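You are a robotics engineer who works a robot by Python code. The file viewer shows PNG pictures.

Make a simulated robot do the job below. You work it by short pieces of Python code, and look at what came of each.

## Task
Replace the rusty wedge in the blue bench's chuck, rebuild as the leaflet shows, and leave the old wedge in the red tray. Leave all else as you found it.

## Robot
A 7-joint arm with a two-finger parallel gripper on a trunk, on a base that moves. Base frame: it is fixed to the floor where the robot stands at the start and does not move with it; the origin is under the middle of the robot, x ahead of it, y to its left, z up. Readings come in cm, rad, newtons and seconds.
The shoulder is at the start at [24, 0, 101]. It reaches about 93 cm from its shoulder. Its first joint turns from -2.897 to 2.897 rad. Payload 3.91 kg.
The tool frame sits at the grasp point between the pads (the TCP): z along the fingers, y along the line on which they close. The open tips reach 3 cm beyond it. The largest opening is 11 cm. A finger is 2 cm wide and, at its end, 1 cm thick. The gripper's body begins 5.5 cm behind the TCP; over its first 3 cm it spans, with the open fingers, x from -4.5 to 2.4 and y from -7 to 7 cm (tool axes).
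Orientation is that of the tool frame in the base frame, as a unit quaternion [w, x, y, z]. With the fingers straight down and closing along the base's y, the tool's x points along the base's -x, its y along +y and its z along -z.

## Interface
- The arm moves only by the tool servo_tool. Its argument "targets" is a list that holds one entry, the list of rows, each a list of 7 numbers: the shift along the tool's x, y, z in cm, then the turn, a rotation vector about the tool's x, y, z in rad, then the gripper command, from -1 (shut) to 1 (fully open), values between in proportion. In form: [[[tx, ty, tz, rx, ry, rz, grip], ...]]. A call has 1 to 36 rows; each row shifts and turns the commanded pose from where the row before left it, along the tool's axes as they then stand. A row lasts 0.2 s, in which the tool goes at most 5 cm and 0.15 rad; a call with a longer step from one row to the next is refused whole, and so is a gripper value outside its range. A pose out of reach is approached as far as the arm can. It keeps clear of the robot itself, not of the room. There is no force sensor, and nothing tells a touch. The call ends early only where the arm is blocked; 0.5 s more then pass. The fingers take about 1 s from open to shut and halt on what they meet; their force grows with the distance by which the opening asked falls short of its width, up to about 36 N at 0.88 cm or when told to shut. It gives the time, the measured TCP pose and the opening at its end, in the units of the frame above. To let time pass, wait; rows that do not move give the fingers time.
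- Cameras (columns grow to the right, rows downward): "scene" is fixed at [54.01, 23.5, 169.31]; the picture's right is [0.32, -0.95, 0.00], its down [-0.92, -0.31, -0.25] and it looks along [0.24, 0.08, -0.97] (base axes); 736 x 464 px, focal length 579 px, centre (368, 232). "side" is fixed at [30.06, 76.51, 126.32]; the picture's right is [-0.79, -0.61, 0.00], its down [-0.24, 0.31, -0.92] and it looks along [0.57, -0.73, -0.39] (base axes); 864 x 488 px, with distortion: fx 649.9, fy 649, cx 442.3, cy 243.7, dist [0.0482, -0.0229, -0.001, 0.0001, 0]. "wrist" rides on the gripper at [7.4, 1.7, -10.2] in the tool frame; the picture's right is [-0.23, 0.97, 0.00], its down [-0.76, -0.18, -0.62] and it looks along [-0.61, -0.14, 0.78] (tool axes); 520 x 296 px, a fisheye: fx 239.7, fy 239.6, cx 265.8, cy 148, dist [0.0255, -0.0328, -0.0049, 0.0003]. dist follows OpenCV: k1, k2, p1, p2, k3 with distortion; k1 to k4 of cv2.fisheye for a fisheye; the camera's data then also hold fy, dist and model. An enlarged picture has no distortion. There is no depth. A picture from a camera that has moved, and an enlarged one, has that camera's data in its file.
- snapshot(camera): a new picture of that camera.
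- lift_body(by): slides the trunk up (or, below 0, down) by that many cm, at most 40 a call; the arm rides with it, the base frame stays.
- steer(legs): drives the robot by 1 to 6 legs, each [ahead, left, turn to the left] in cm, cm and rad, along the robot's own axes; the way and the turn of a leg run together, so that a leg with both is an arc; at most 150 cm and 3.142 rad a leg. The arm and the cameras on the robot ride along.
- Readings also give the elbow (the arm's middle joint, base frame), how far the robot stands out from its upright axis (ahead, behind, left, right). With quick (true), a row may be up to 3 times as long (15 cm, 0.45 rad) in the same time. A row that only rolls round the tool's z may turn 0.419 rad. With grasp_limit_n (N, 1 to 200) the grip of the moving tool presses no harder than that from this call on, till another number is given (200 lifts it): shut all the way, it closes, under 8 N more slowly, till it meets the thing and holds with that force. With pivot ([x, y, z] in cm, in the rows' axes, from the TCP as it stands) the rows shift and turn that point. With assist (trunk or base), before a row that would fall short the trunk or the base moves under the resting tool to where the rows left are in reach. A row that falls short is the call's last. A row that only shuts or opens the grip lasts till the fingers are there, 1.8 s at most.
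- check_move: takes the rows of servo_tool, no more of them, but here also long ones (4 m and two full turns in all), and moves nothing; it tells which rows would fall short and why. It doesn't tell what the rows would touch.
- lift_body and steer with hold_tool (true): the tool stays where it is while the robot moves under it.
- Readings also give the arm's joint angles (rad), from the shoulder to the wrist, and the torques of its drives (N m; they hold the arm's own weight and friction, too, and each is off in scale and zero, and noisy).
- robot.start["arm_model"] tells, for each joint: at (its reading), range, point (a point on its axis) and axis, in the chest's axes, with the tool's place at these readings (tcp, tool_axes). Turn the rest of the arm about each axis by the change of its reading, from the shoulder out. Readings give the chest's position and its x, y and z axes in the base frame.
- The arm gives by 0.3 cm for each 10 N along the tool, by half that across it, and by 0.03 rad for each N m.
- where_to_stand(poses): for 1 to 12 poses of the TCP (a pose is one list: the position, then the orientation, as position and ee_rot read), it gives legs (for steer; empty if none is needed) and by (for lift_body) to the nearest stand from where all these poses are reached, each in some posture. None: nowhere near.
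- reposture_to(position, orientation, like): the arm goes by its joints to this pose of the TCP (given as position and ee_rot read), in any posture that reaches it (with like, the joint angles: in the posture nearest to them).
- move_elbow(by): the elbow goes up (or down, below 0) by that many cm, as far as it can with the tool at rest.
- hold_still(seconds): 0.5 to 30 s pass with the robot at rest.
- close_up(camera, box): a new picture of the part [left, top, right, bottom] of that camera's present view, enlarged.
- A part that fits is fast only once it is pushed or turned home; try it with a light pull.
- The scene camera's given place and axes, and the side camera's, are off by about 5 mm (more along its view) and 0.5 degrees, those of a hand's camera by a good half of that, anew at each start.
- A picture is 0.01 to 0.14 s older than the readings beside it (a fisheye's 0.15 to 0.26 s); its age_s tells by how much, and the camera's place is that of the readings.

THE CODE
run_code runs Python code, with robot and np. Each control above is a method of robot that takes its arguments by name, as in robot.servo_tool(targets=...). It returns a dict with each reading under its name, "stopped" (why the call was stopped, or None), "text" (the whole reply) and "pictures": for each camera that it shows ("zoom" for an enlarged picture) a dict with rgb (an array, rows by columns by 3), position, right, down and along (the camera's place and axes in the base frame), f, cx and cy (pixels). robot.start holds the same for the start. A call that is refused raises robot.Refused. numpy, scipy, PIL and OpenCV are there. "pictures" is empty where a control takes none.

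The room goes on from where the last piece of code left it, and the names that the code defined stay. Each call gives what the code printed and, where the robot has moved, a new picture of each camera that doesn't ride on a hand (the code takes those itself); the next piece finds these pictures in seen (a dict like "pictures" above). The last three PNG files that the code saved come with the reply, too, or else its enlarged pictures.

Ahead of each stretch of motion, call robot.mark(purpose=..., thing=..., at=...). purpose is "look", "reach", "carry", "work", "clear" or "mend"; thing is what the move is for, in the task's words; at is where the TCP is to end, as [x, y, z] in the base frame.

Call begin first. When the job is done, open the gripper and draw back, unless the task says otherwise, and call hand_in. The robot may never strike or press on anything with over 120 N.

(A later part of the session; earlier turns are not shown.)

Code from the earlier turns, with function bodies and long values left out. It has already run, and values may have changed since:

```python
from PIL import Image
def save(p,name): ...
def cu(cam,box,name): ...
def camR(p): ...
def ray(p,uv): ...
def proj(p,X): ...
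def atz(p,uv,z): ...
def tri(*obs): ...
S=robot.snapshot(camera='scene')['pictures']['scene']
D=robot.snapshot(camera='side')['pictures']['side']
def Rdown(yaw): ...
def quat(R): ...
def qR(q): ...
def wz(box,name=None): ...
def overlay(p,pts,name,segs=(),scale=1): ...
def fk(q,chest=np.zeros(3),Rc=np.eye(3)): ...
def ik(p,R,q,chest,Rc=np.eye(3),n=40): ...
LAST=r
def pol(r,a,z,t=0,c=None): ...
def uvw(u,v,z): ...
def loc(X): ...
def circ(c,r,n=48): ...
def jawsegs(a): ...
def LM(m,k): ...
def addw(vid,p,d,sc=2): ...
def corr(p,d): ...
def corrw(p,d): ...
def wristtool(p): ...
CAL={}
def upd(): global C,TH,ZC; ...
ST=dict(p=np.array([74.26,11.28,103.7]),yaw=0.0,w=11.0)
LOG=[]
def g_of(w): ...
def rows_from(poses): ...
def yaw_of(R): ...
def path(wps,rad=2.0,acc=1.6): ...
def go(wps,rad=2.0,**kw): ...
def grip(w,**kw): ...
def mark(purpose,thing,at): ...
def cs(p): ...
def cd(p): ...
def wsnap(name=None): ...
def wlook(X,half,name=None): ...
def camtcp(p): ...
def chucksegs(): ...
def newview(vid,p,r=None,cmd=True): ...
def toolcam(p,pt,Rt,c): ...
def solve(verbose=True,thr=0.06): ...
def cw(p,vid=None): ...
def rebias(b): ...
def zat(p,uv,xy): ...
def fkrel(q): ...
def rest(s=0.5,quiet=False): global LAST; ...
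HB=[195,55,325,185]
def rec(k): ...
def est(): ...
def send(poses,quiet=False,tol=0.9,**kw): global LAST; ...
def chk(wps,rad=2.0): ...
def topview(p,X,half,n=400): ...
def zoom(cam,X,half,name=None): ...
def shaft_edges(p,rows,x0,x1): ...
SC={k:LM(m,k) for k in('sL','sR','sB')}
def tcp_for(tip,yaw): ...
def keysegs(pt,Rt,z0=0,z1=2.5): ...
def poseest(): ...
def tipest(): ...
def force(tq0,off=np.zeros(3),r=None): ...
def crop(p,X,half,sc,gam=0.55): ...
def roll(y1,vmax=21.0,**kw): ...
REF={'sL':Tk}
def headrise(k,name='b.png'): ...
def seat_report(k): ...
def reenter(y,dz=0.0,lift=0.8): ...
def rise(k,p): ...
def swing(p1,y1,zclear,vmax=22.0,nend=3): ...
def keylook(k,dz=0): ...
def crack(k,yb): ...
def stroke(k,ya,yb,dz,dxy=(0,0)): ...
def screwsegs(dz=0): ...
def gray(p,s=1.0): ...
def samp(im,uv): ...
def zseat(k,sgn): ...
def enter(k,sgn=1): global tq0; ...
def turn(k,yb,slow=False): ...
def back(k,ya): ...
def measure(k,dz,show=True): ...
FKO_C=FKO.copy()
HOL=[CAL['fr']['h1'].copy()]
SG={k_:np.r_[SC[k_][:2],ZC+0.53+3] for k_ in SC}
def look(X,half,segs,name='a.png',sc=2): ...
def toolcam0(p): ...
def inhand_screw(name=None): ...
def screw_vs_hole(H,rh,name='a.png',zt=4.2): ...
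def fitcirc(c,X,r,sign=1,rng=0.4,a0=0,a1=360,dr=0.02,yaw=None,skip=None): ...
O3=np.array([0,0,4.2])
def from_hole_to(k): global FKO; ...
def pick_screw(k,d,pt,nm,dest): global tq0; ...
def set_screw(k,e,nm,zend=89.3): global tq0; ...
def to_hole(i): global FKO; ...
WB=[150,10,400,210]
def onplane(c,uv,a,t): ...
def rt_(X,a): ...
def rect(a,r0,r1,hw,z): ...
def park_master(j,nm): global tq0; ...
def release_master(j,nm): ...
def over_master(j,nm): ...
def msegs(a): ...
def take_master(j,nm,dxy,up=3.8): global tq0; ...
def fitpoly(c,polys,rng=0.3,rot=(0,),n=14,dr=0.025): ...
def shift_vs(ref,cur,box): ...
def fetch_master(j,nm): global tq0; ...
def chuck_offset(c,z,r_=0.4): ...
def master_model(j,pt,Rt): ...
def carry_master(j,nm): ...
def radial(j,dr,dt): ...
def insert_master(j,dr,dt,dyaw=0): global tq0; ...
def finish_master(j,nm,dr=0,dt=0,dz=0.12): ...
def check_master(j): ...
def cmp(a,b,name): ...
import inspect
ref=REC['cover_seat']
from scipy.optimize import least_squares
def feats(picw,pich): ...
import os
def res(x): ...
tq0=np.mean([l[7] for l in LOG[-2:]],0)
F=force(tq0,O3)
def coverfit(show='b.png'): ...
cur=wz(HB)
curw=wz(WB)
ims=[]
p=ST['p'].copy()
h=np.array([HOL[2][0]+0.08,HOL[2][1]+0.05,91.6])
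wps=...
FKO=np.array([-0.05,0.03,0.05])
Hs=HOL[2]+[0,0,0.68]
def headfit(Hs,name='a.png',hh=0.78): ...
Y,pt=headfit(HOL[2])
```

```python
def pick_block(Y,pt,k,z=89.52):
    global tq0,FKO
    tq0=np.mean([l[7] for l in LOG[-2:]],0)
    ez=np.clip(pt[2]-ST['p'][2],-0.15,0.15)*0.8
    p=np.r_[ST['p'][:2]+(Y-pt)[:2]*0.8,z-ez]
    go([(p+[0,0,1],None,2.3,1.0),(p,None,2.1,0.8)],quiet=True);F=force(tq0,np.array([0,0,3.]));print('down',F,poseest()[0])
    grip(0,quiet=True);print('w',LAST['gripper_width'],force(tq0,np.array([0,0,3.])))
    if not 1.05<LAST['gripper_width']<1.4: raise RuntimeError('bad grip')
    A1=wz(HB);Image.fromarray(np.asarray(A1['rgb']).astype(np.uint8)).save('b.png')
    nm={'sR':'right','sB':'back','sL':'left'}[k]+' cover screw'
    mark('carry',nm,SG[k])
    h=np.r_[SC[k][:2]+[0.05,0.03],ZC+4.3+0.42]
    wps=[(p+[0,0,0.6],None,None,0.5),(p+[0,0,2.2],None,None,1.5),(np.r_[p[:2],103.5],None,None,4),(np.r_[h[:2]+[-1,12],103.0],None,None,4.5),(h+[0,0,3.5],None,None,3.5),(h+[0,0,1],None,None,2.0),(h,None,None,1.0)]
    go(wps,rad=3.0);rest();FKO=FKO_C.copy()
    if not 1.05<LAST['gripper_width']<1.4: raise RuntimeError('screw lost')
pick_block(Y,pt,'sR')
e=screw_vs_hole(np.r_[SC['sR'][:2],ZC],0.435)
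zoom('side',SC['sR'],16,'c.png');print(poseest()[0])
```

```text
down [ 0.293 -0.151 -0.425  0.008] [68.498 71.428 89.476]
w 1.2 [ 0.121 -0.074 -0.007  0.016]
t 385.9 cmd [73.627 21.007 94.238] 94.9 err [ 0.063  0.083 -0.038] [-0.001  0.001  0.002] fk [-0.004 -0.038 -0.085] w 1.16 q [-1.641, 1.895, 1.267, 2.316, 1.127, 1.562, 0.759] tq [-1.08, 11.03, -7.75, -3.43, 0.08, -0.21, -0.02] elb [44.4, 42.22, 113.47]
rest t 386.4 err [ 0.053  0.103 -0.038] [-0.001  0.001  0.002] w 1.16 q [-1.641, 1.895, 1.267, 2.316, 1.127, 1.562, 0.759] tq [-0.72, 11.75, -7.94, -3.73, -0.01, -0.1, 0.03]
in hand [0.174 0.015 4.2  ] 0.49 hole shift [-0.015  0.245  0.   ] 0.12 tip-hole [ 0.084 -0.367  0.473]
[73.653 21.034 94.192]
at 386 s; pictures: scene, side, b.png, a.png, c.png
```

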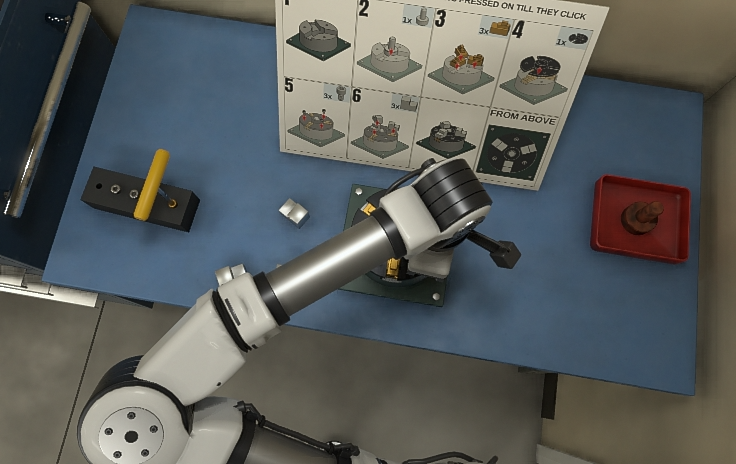

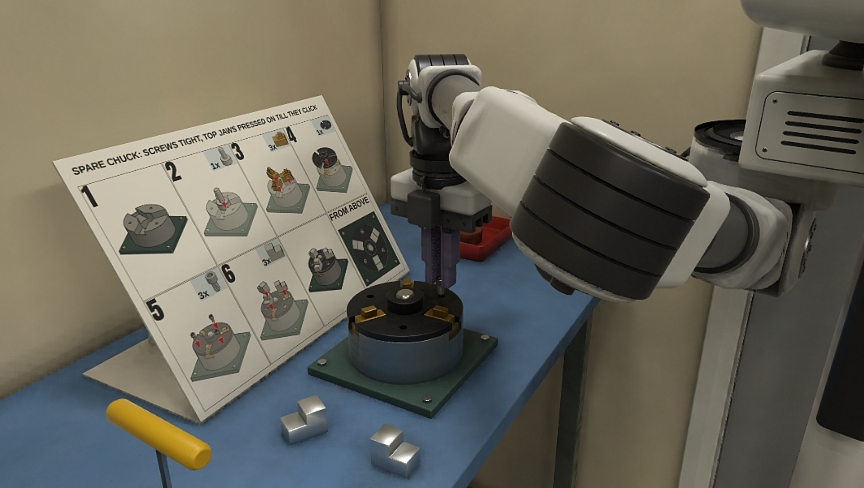

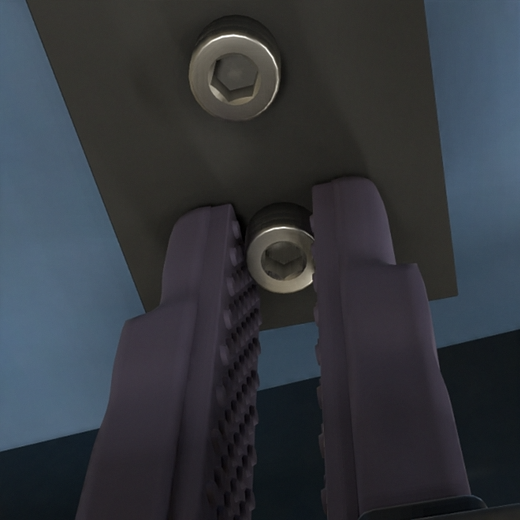

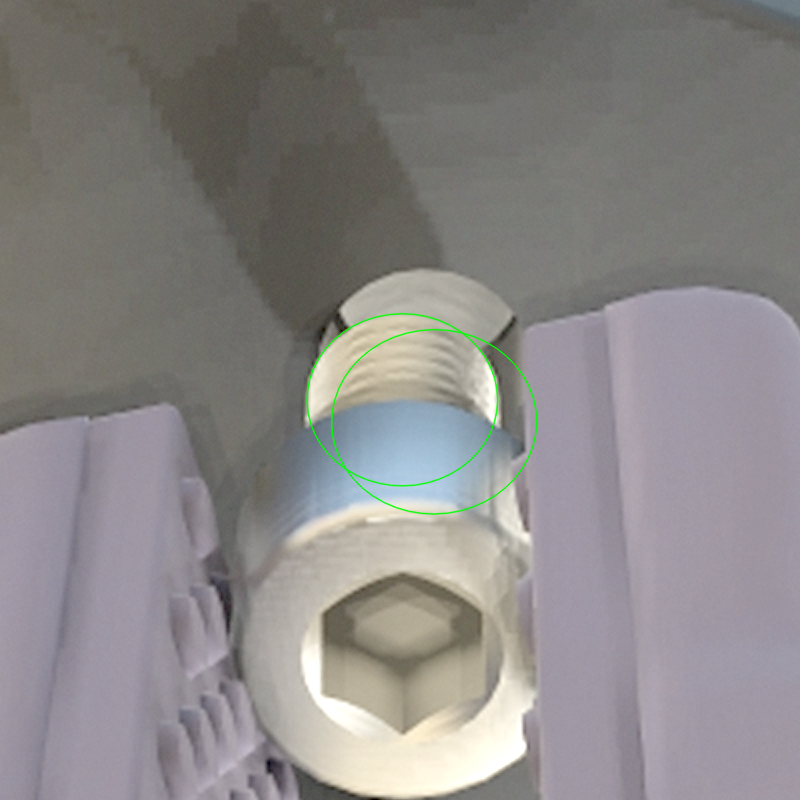

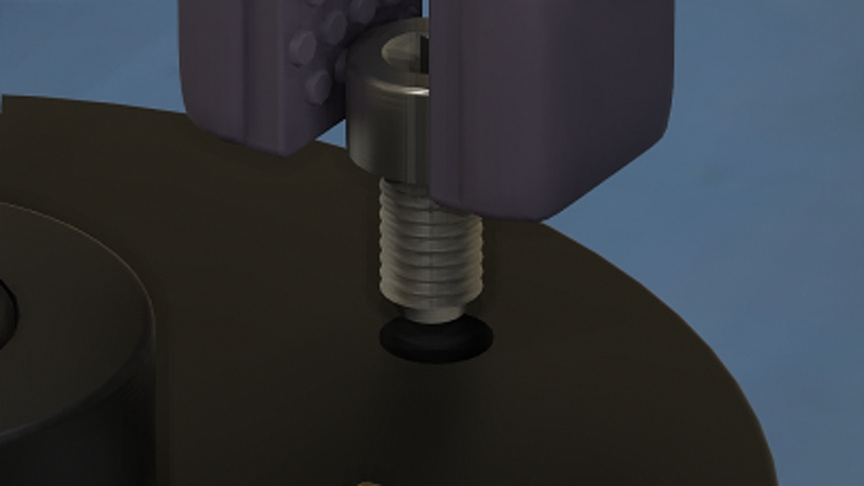

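```python
def screw_err(k,name='a.png'):
    H=np.r_[SC[k][:2],ZC-0.05]
    pt,Rt=poseest();W=wlook(pt+Rt@[0,0,3.6],22);c=toolcam(W,pt,Rt,CAL['c']['wrist'])
    Xhd,s0=fitcirc(c,pt+Rt@[0,0,2.3],0.635,0,0.35,0,360,dr=0.025,skip=[(60,130),(240,300)])
    Xt,s1=fitcirc(c,np.r_[Xhd[:2],pt[2]-4.1],0.39,0,0.2,-65,85)
    Xh,s2=fitcirc(c,H,0.435,0,0.22,-45,65)
    overlay(crop(c,Xt,200,2),[],'t1.png',[circ(Xhd,0.635),circ(Xt,0.39),circ(Xh,0.435)])
    T=zoom('side',SC[k],16);cs_=cd(T);g=np.log(gray(T,1.0)+12)
    v=H-cs_['position'];rt=np.array([v[1],-v[0],0]);rt/=np.linalg.norm(rt)
    zz=np.linspace(pt[2]-4.0,pt[2]-3.55,12);ss=np.arange(-0.3,0.3,0.005);e2=[]
    for s in ss:
        t=0
        for sg in(-1,1):
            X=lambda dd:np.array([np.r_[H[:2],z]+rt*(s+sg*(0.39+dd)) for z in zz])
            t+=np.sqrt(np.abs(samp(g,proj(cs_,X(-0.03)))-samp(g,proj(cs_,X(0.03)))).mean())
        e2.append(t)
    s=ss[int(np.argmax(e2))]
    Xs,s3=fitcirc(cs_,H,0.435,-1,0.2,dr=0.025);sh=(Xs-H)@rt
    overlay(crop(cs_,H+[0,0,0.6],200,2),[],'t2.png',[circ(Xs,0.435)]+[np.array([np.r_[H[:2],z]+rt*(s+sg*0.39) for z in zz]) for sg in(-1,1)])
    Image.fromarray(np.hstack([np.array(Image.open('t1.png')),np.array(Image.open('t2.png'))])).save(name);os.remove('t1.png');os.remove('t2.png')
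    ew=(Xt-Xh)[:2];es=s-sh
    print('head in hand',Rt.T@(Xhd-pt),round(s0,2),'tip in hand',Rt.T@(Xt-pt),round(s1,2),'hole',Xh-H,round(s2,2),'wrist err',ew,'head-hole',(Xhd-Xh)[:2],'side %.3f (wrist says %.3f) hole %.3f'%(es,ew@rt[:2],sh))
    tx=(Rt@[1,0,0])[:2];ty=(Rt@[0,1,0])[:2]
    A=np.array([tx/0.06,ty/0.025,rt[:2]/0.02]);b=np.array([ew@tx/0.06,ew@ty/0.025,es/0.02]);err=np.linalg.lstsq(A,b,rcond=None)[0]
    print('err',err);return err
e=screw_err('sR')
```

```text
head in hand [0.135 0.007 2.3  ] 0.69 tip in hand [0.217 0.026 4.1  ] 0.59 hole [-0.01  -0.005  0.   ] 0.74 wrist err [ 0.073 -0.161] head-hole [ 0.088 -0.076] side -0.042 (wrist says 0.042) hole -0.023
err [ 0.088 -0.072]
at 386 s; pictures: a.png
```

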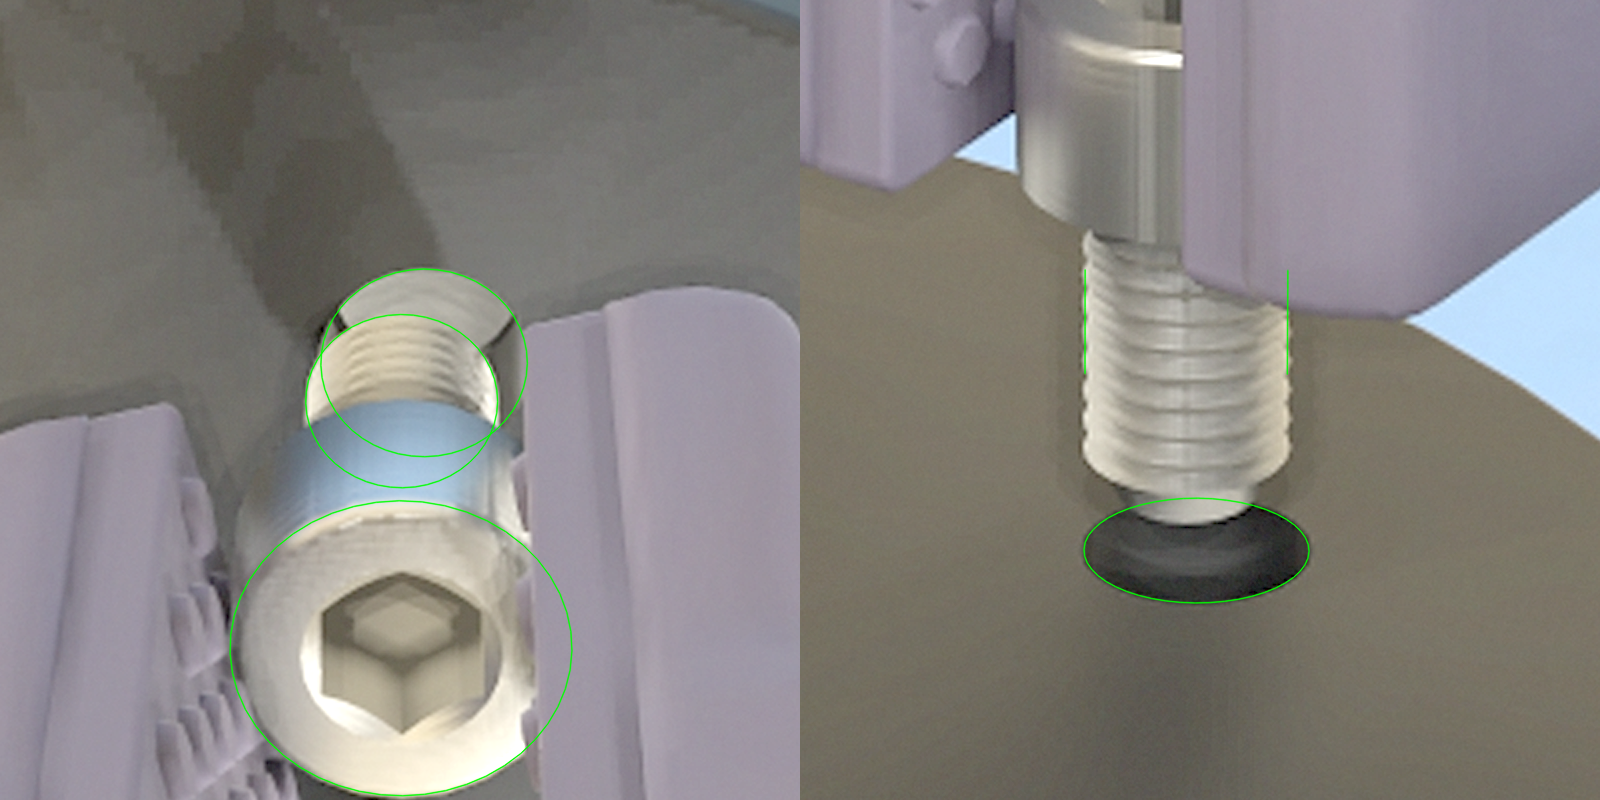

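```python
def lower_screw(k,e,ztarget=93.0):
    global tq0
    tq0=np.mean([l[7] for l in LOG[-2:]],0);pt=poseest()[0]
    p=ST['p']-np.r_[e[:2]*0.9,0];y=ST['yaw'];D_=pt[2]-ztarget
    send([(p-[0,0,a],y,0) for a in(0.08,0.3,0.6,0.85)],quiet=True);F=force(tq0,O3);print(F)
    if F[2]>4: raise RuntimeError('screw not entering')
    send([(p-[0,0,0.85+(D_-0.85)*t],y,0) for t in(0.6,1)],quiet=True);F=force(tq0,O3);print(F,poseest()[0])
    return F
lower_screw('sR',e)
pp=zoom('side',SC['sR'],16,'c.png');print(rise('sR',pp))
wz(HB,'b.png')
```

```text
[ 0.694 -0.168  0.698 -0.012]
[ 4.153 -1.264  2.259  0.057] [73.48  21.138 93.059]
(np.float64(0.499), np.float64(-0.026), 0.69)
at 388 s; pictures: scene, side, c.png, b.png
```

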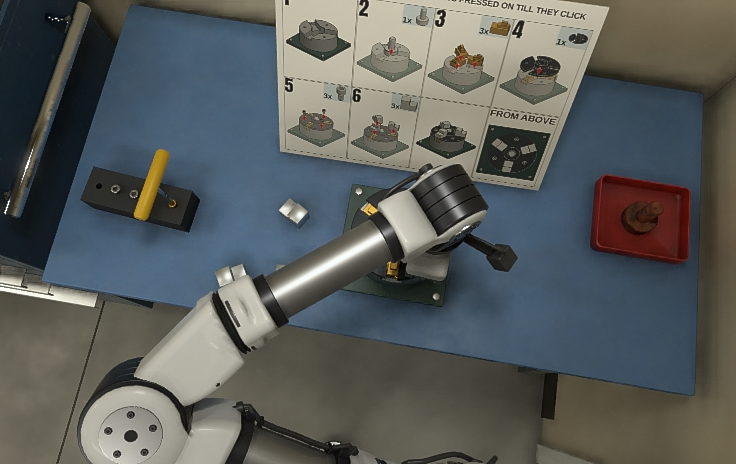

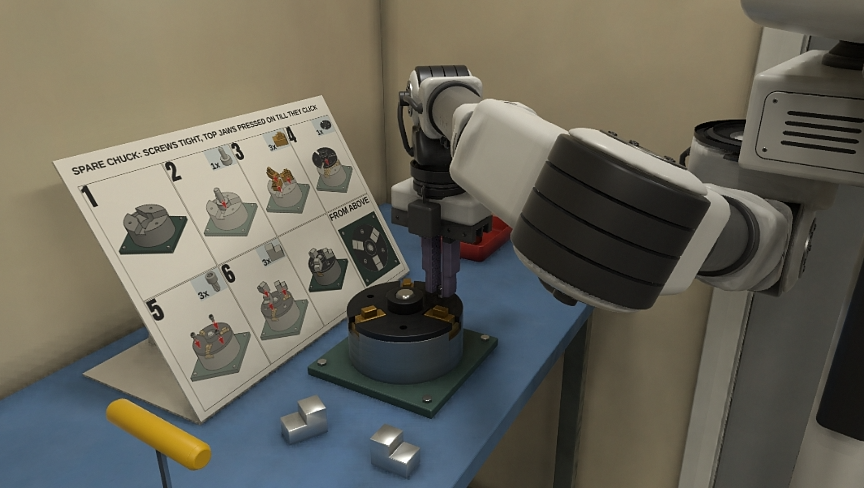

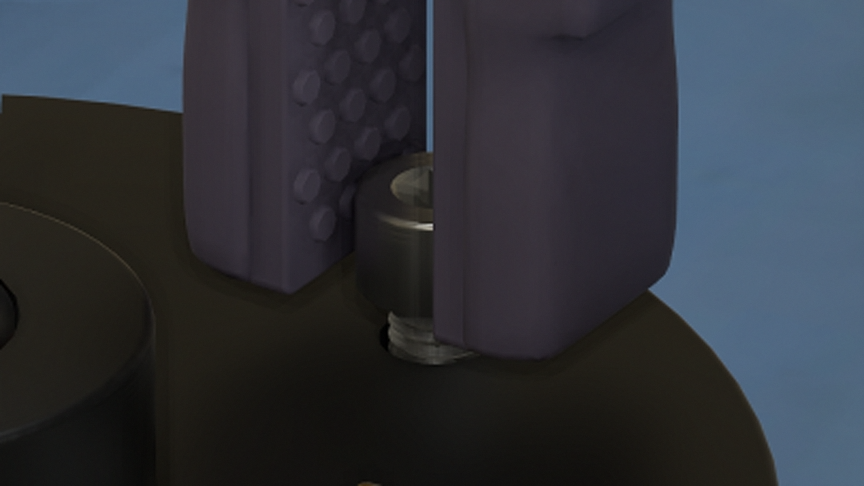

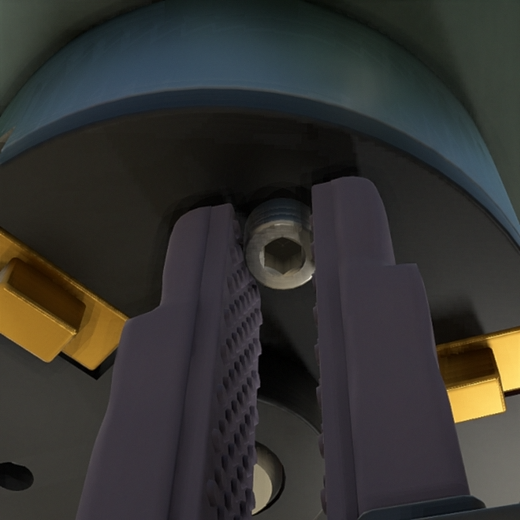

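```python
def finger_turn(k,y1,inh,F,vmax=20.,push=0.06):
    y0=ST['yaw'];ax=ST['p']+Rdown(np.radians(y0))@np.r_[inh[:2],0];cor=np.r_[np.clip(F[:2]*0.015,-0.1,0.1),-push]
    ps=[]
    for i,(_,y,_w) in enumerate(roll(y1,vmax)):
        ps.append((ax+cor*min(1,(i+1)/2)-Rdown(np.radians(y))@np.r_[inh[:2],0]-[0,0,0.125*(y0-y)/360],y,0))
    send(ps,quick=True);F=force(tq0,O3);print(F)
    pp=zoom('side',SC[k],16,'c.png');print(rise(k,pp));return F
mark('work','right cover screw',ST['p'])
F=force(tq0,O3)
finger_turn('sR',0.,np.array([0.135,0.007]),F)
wz(HB,'b.png')
```

```text
t 389.8 cmd [73.749 20.911 92.954] 0.0 err [ 0.001 -0.011  0.176] [ 0.    -0.008  0.   ] fk [-0.05   0.08  -0.059] w 1.16 q [-1.58, 1.696, 1.227, 2.335, 1.243, 1.721, 2.339] tq [-1.31, 11.64, -6.04, -2.42, 0.34, 0.58, 0.06] elb [46.63, 44.18, 106.94]
[ 1.135 -2.963  6.176  0.064]
(np.float64(0.49), np.float64(0.112), 0.31)
at 390 s; pictures: scene, side, c.png, b.png
```

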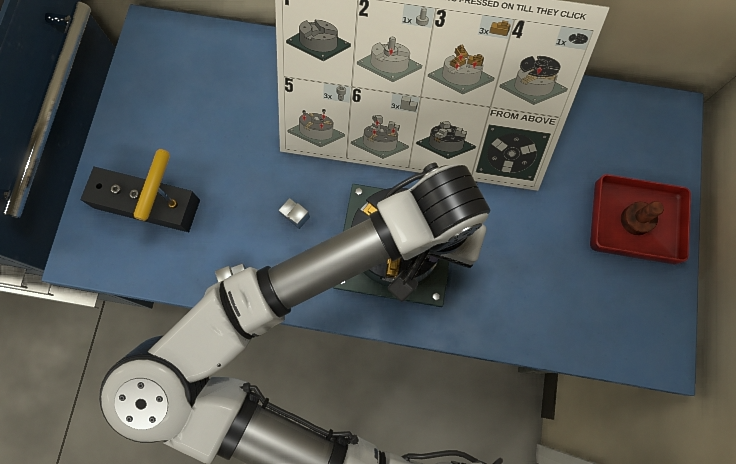

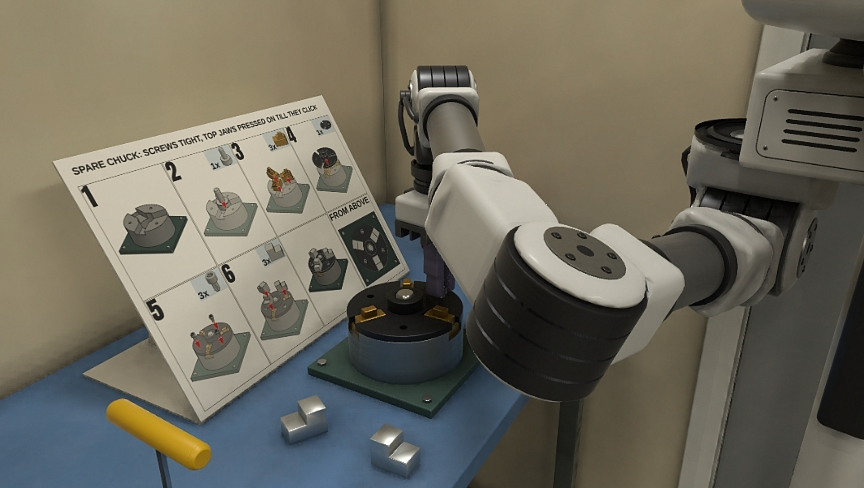

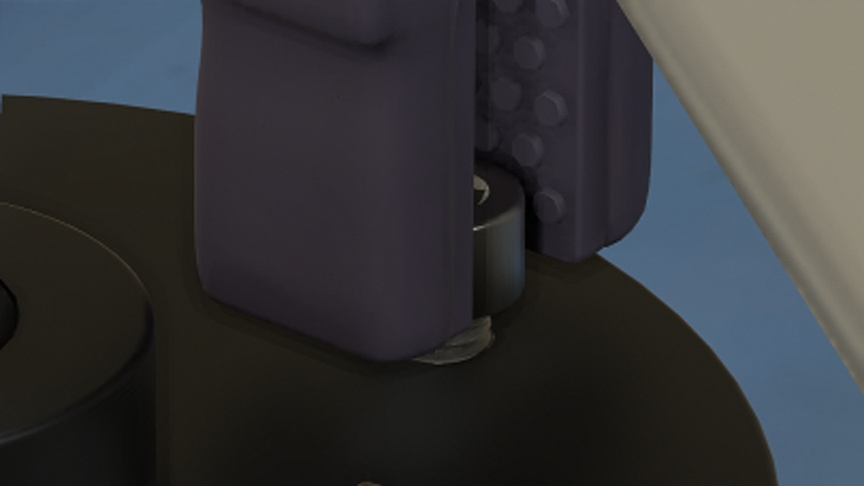

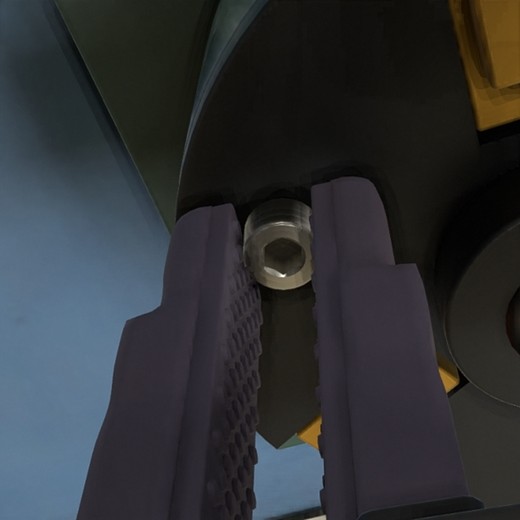

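```python
def to_block(i,k,h=None):
    global FKO
    nm={'sR':'right','sB':'back','sL':'left'}[k]+' cover screw'
    mark('clear',nm,ST['p']+[0,0,4]);grip(2.6,quiet=True)
    pp=zoom('side',SC[k],16,'c.png');print('rise',rise(k,pp))
    p=ST['p'].copy();h=np.array([HOL[i][0]+0.16,HOL[i][1]-0.05,91.6]) if h is None else h
    mark('reach','cover screw',h-[0,0,2])
    wps=[(p+[0,0,1.6],None,None,1.4),(p+[0,0.5,5],ST['yaw']+8,None,3.5),(np.array([72.0,44,103]),70 if ST['yaw']<90 else 110,2.6,4.5),(np.r_[h[:2],103],94.9,None,4.5),(h+[0,0,1.2],None,None,3),(h,None,None,1.2)]
    go(wps,rad=3.0);rest();FKO=np.array([-0.05,0.03,0.05])
to_block(1,'sR')
Y,pt=headfit(HOL[1]+[0.12,0.1,0])
zoom('scene',pol(0,0,ZC),62,'b.png')
```

```text
rise (np.float64(0.482), np.float64(0.077), 0.41)
t 395.4 cmd [68.837 68.137 91.6  ] 94.9 err [-0.177  0.063  0.06 ] [ 0.001 -0.001  0.004] fk [-0.004  0.179  0.125] w 2.53 q [-1.707, 1.751, 1.539, 1.054, 1.429, 1.684, 2.126] tq [-0.26, 21.5, -8.36, -1.33, -0.03, -0.08, 0.05] elb [42.41, 43.96, 107.59]
rest t 395.9 err [-0.147  0.053  0.1  ] [ 0.002 -0.004  0.001] w 2.53 q [-1.707, 1.751, 1.539, 1.054, 1.428, 1.684, 2.126] tq [-0.68, 22.14, -8.49, -1.25, -0.01, -0.05, 0.02]
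head [68.827 68.337 87.192] 0.9 base [68.827 68.317 86.412] 0.52 pt [68.785 68.257 91.72 ] d [ 0.042  0.08  -4.529]
at 396 s; pictures: scene, side, c.png, a.png, b.png
```

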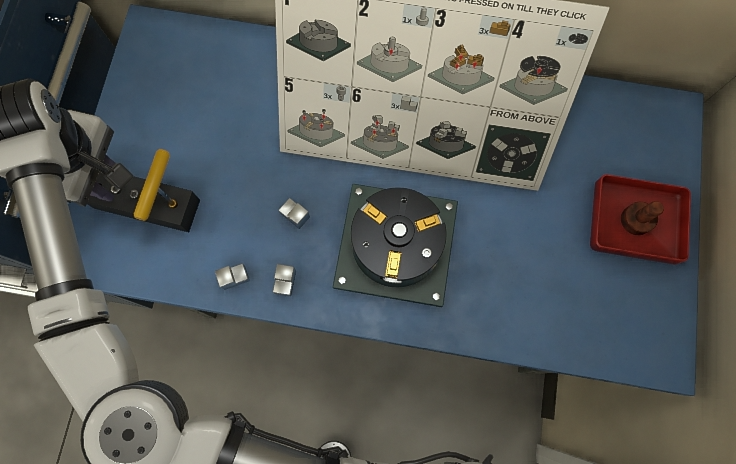

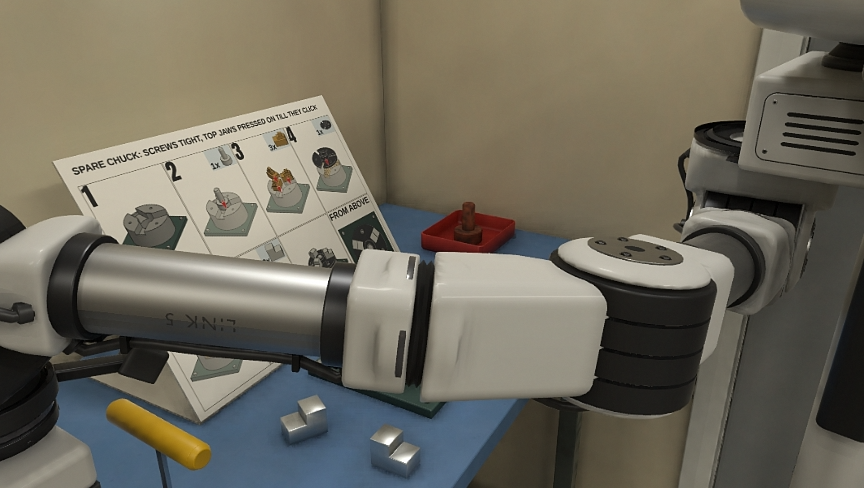

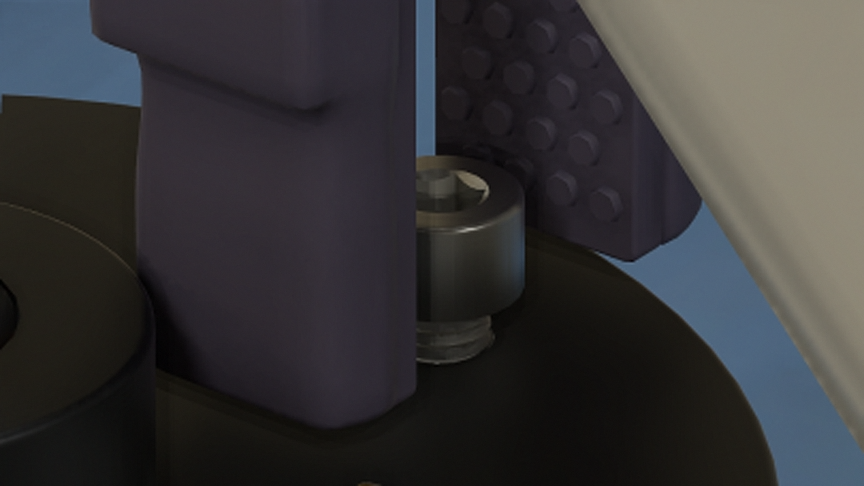

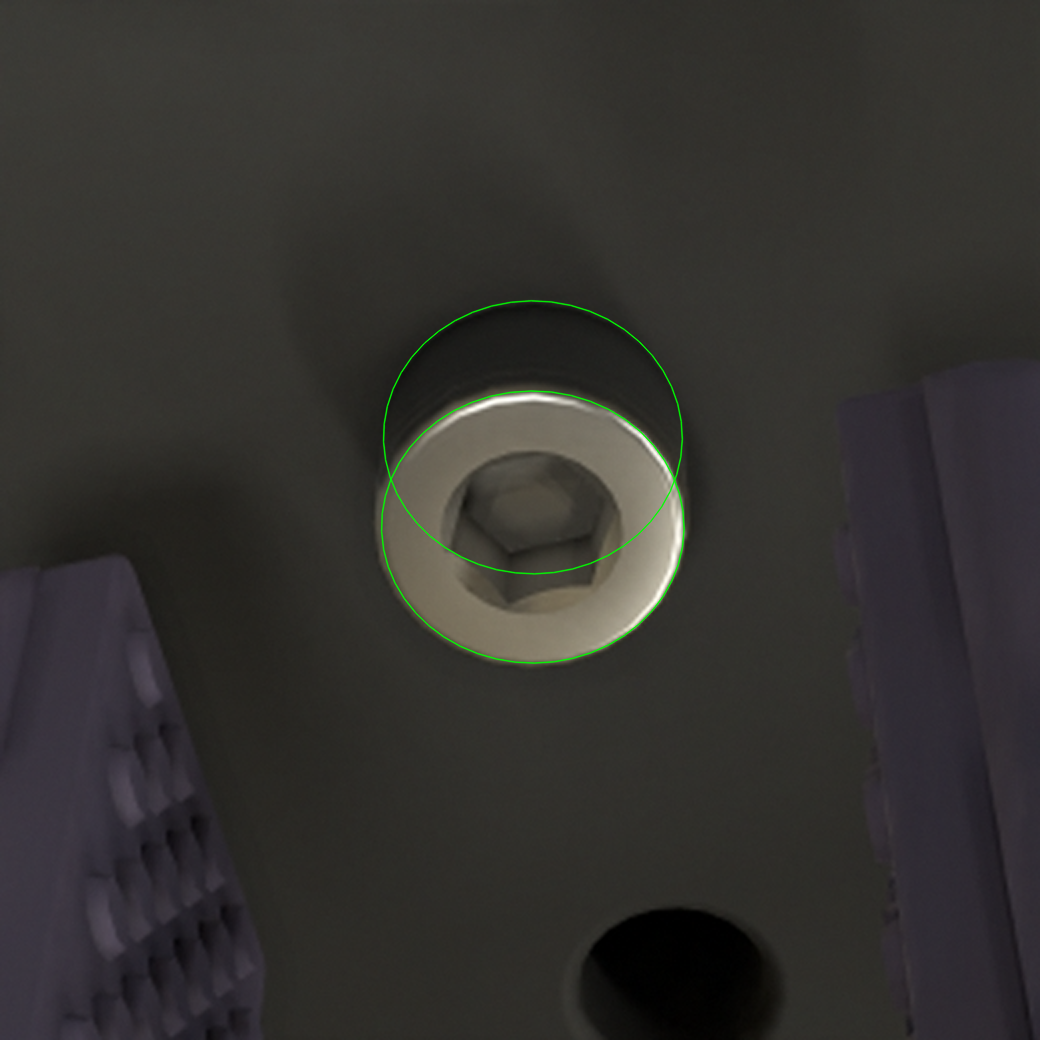

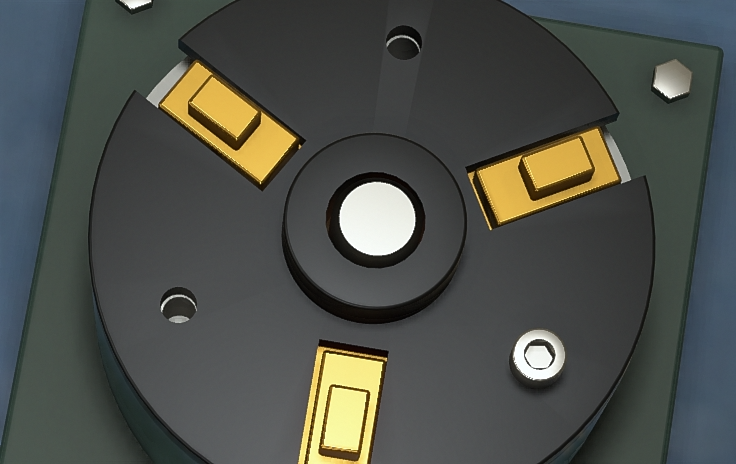

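```python
src=inspect.getsource(path).replace('def path(wps,rad=2.0,acc=1.6):','def pathq(wps,rad=2.0,acc=1.6,wr=16.):').replace('da/8.3*4.7','da/wr*4.7');exec(src)
def pick_block(Y,pt,k,z=89.52,yend=300.):
    global tq0,FKO
    tq0=np.mean([l[7] for l in LOG[-2:]],0)
    ez=np.clip(pt[2]-ST['p'][2],-0.15,0.15)*0.8
    p=np.r_[ST['p'][:2]+(Y-pt)[:2]*0.8+[0,-0.05],z-ez]
    h=np.r_[SC[k][:2]+[0.02,0.03],ZC+4.3+0.42]
    wps=[(p+[0,0,0.6],None,0,0.5),(p+[0,0,2.2],None,None,1.5),(np.r_[p[:2],103.5],None,None,4),(np.r_[p[:2]+[1,-8],103.5],110,None,4.5),(np.r_[h[:2]+[-1.5,6],102.0],yend-15,None,4.5),(h+[0,0,3.5],yend,None,3.5),(h+[0,0,1],None,None,2.0),(h,None,None,1.0)]
    # reach test of the whole carry and the turn, from here
    sv=dict(ST);ps=pathq(wps,3.0)[::3]+[(h,yend,0),(h-[0,0,1.2],yend,0)]+[(h-[0,0,1.25],y,0) for y in np.linspace(yend,-5,8)[1:]]
    t=robot.check_move(targets=[rows_from(ps)])['text'];print(t)
    if 'every row is in reach' not in t: raise RuntimeError('reach')
    go([(p+[0,0,1],None,2.3,1.0),(p,None,2.1,0.8)],quiet=True);F=force(tq0,np.array([0,0,3.]));print('down',F,poseest()[0])
    grip(0,quiet=True);print('w',LAST['gripper_width'],force(tq0,np.array([0,0,3.])))
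    if not 1.05<LAST['gripper_width']<1.4: raise RuntimeError('bad grip')
    A1=wz(HB);Image.fromarray(np.asarray(A1['rgb']).astype(np.uint8)).save('b.png')
    nm={'sR':'right','sB':'back','sL':'left'}[k]+' cover screw'
    mark('carry',nm,SG[k])
    ps=pathq(wps,3.0);print(len(ps));send(ps,quick=True);rest();FKO=FKO_C.copy()
    if not 1.05<LAST['gripper_width']<1.4: raise RuntimeError('screw lost')
pick_block(Y,pt,'sB')
e=screw_err('sB');print(poseest()[0])
pp=zoom('side',SC['sR'],16,'c.png');print(rise('sR',pp))
```

```text
every row is in reach
down [1.354 1.506 2.968 0.005] [68.79  68.227 89.565]
w 1.22 [-1.075 -0.146  3.07  -0.002]
25
t 403.3 cmd [80.319 26.449 94.238] 300.0 err [-0.039  0.011 -0.038] [0.    0.    0.003] fk [-0.132 -0.038 -0.165] w 1.22 q [-1.545, 1.881, 1.374, 2.063, 1.204, 1.592, -2.649] tq [-0.61, 13.74, -8.82, -3.25, -0.04, -0.14, 0.04] elb [47.88, 42.57, 112.72]
rest t 403.8 err [-0.029  0.021 -0.018] [0.    0.    0.003] w 1.22 q [-1.545, 1.881, 1.372, 2.063, 1.203, 1.592, -2.648] tq [-0.83, 13.6, -9.14, -3.07, 0.03, -0.08, 0.07]
head in hand [ 0.008 -0.024  2.3  ] 0.79 tip in hand [0.109 0.034 4.1  ] 1.07 hole [ 0.025 -0.235  0.   ] 1.05 wrist err [-0.105  0.34 ] head-hole [-0.105  0.225] side 0.027 (wrist says -0.166) hole -0.032
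err [-0.114  0.165]
[80.242 26.415 94.177]
(np.float64(0.482), np.float64(0.009), 0.81)
at 404 s; pictures: scene, side, b.png, a.png, c.png
```

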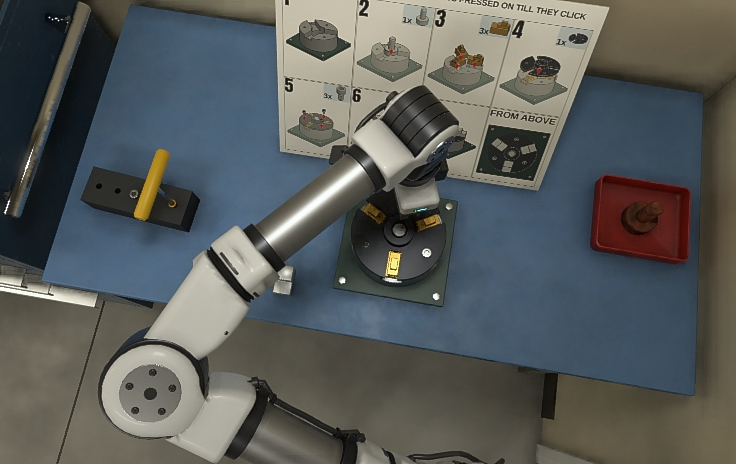

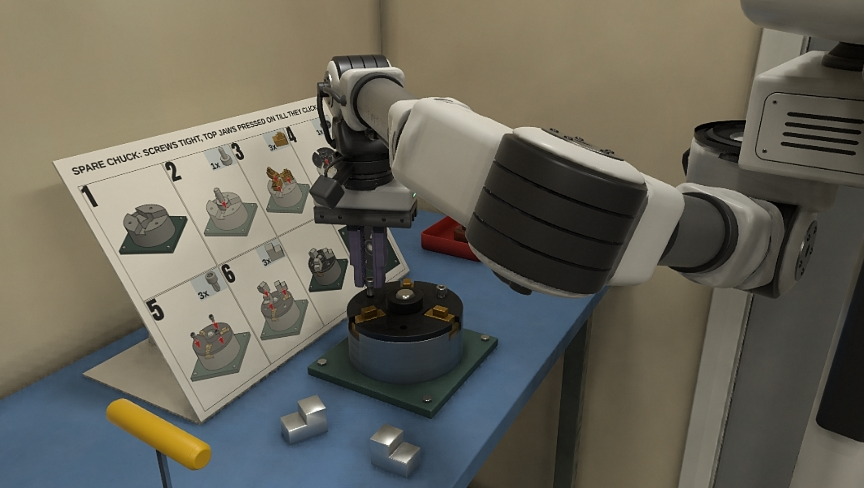

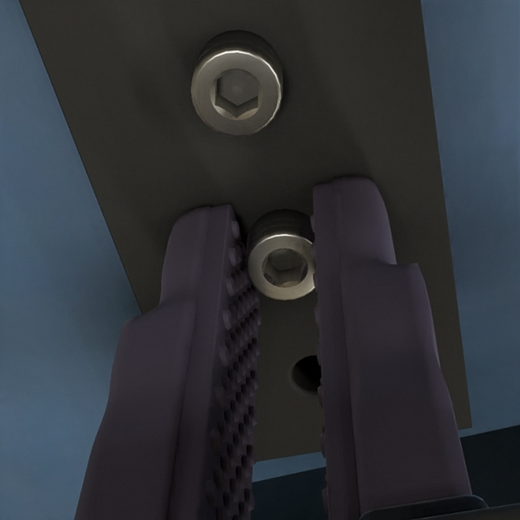

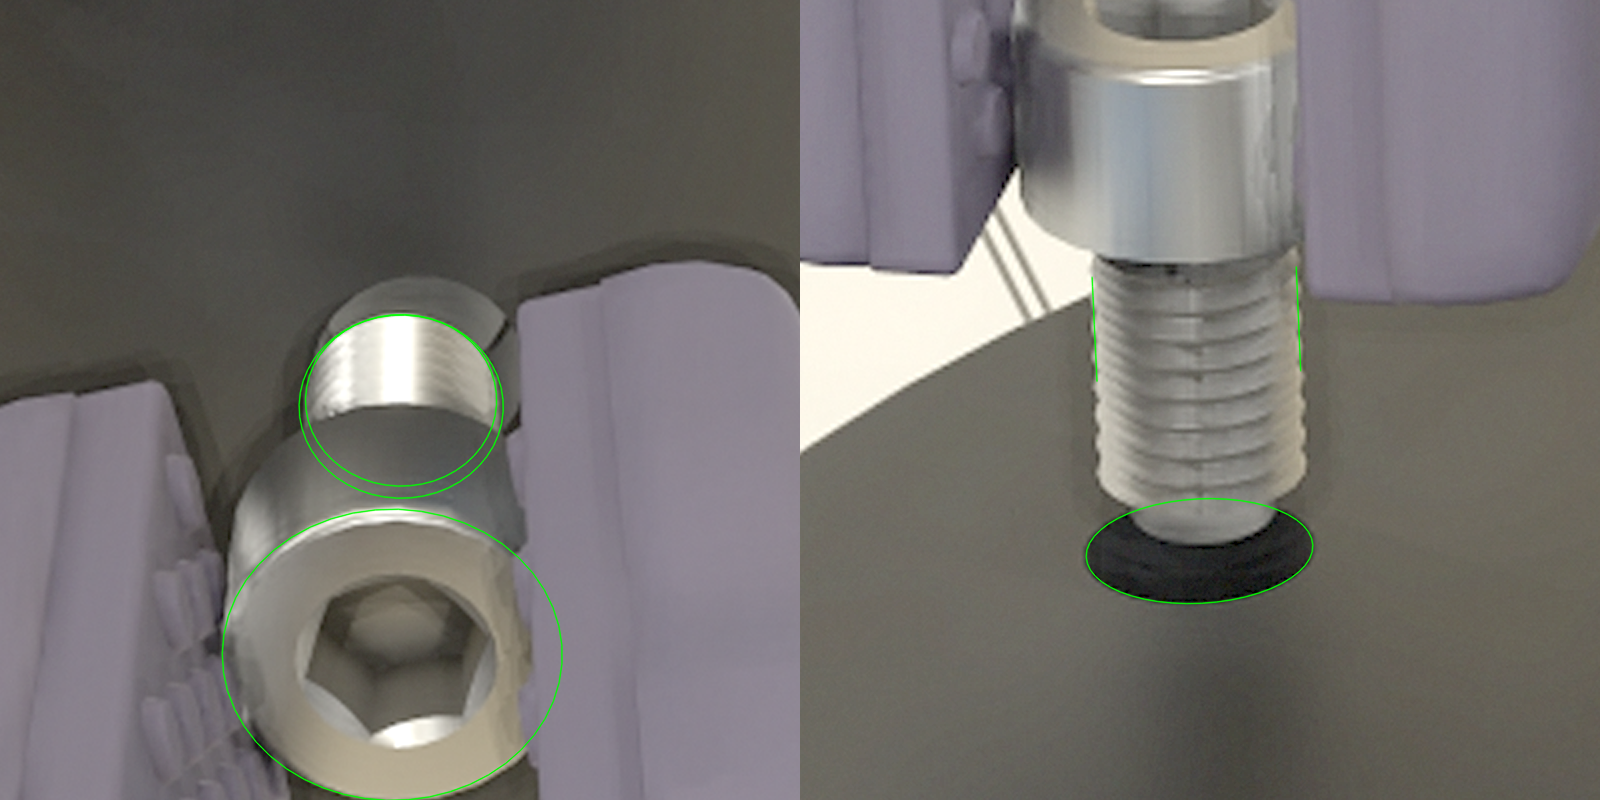

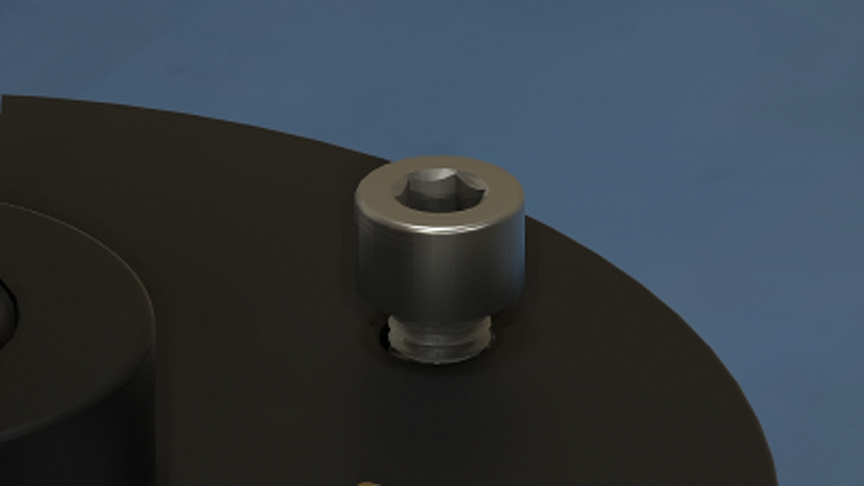

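```python
src=inspect.getsource(screw_err).replace('Xh,s2=fitcirc(c,H,0.435,0,0.22,-45,65)','Xh,s2=fitcirc(c,H,0.435,0,0.09,-45,65)').replace('ew=(Xt-Xh)[:2]','ew=(Xhd-Xh)[:2];globals()["INHS"]=Rt.T@(Xhd-pt)')
SRC_screw_err=src;exec(src)
e=screw_err('sB')
```

```text
head in hand [ 0.008 -0.024  2.3  ] 0.79 tip in hand [0.109 0.034 4.1  ] 1.07 hole [ 0.045 -0.04   0.   ] 0.58 wrist err [-0.125  0.03 ] head-hole [-0.125  0.03 ] side 0.027 (wrist says 0.067) hole -0.032
err [-0.123  0.066]
at 404 s; pictures: a.png
```

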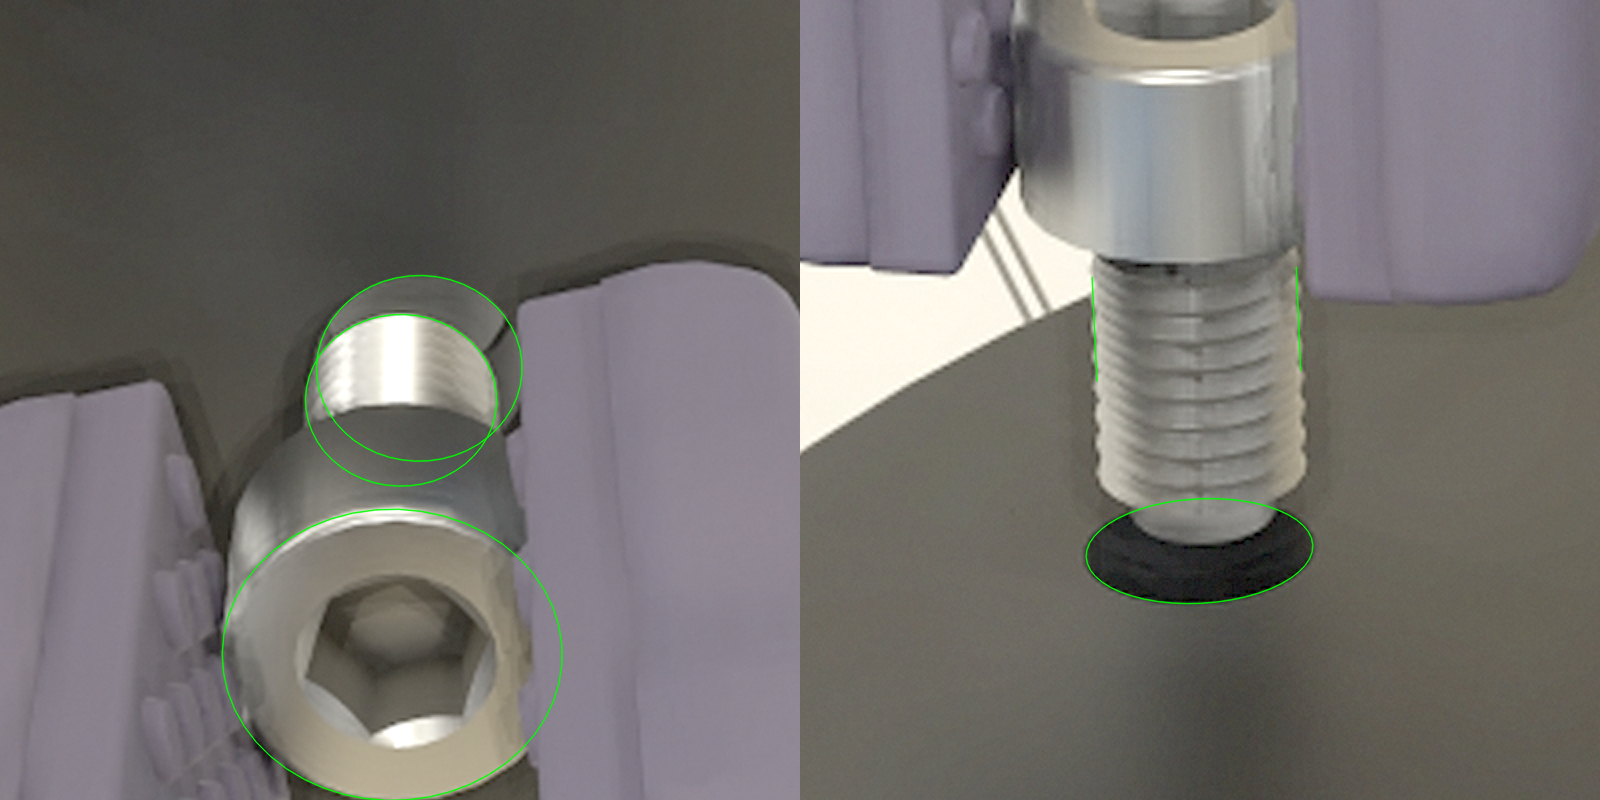

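```python
F=lower_screw('sB',np.array([-0.11,0.075]))
pp=zoom('side',SC['sB'],16,'c.png');print(rise('sB',pp))
```

```text
[-0.24  -0.272  0.844 -0.002]
[-0.416 -0.469  3.287 -0.067] [80.329 26.419 93.04 ]
(np.float64(0.498), np.float64(-0.026), 0.79)
at 406 s; pictures: scene, side, c.png
```

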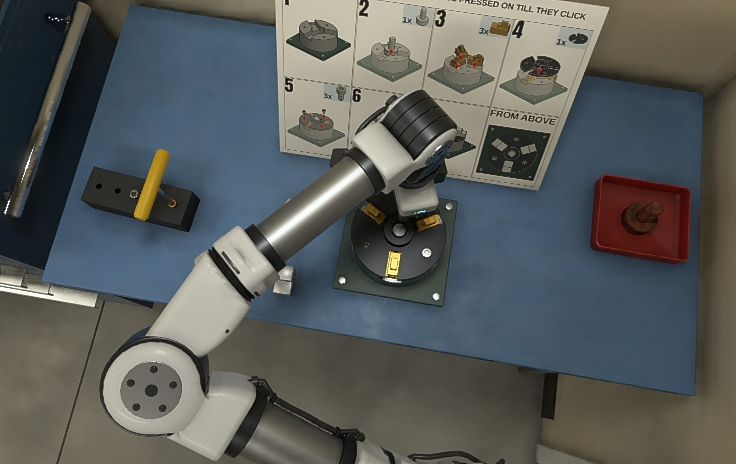

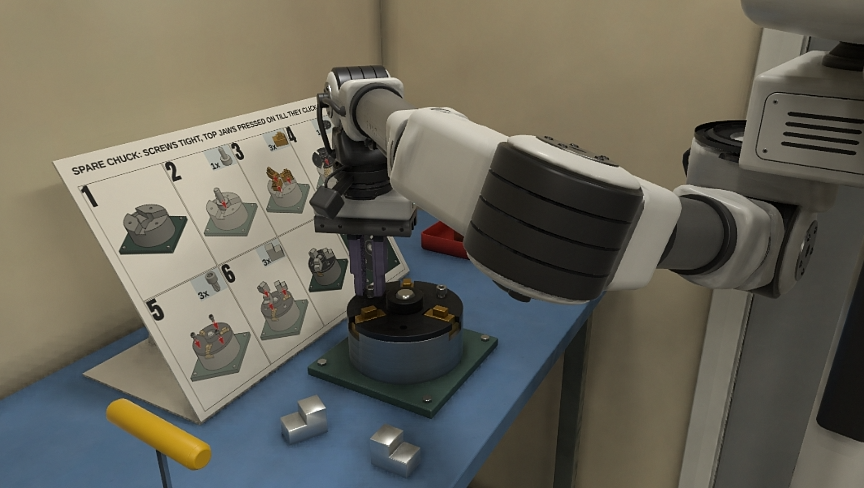

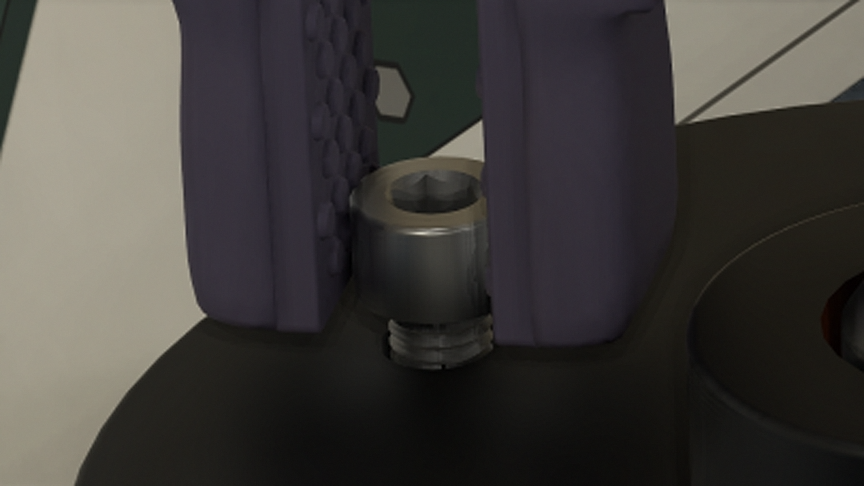

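```python
def ray_(p,uv):
    r=least_squares(lambda d:proj(p,np.array(p['position'])+100*(np.array(p['along'])+d[0]*np.array(p['right'])+d[1]*np.array(p['down'])))[0]-uv,[0,0]).x
    d=np.array(p['along'])+r[0]*np.array(p['right'])+r[1]*np.array(p['down']);return np.array(p['position']),d/np.linalg.norm(d)
def tri_(uv1,uv2):
    A=np.zeros((3,3));b=np.zeros(3)
    for o,d in(ray_(cs(S),np.array(uv1)),ray_(cd(D),np.array(uv2))):
        M=np.eye(3)-np.outer(d,d);A+=M;b+=M@o
    return np.linalg.solve(A,b)
for a,b in(((608,7),(324,96)),((540,190),(411,272)),((279,153),(203,425))):
    X=tri_(a,b);print(X,rt_(X,0))
```

```text
[105.63    9.476 108.445] [ 27.366 -20.693  18.926]
[91.302  6.477 82.017] [ 12.745 -21.416  -7.502]
[83.698 48.358 82.241] [11.779 21.138 -7.277]
at 406 s; pictures: none, as the robot has not moved
```

```python
mark('work','back cover screw',ST['p'])
F=finger_turn('sB',-5.,INHS,F,vmax=22.,push=0.0)
wz(HB,'b.png')
```

```text
t 409.0 cmd [80.397 26.393 92.956] -5.0 err [-0.047 -0.023 -0.096] [-0.006  0.002 -0.005] fk [-0.099  0.003  0.157] w 1.21 q [-1.499, 1.684, 1.29, 2.07, 1.326, 1.758, 2.625] tq [-1.47, 14.38, -9.51, -3.15, 0.72, 0.05, 0.06] elb [49.34, 43.64, 105.9]
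[-1.148 -2.76  -0.63   0.012]
(np.float64(0.403), np.float64(0.017), 0.42)
at 409 s; pictures: scene, side, c.png, b.png
```

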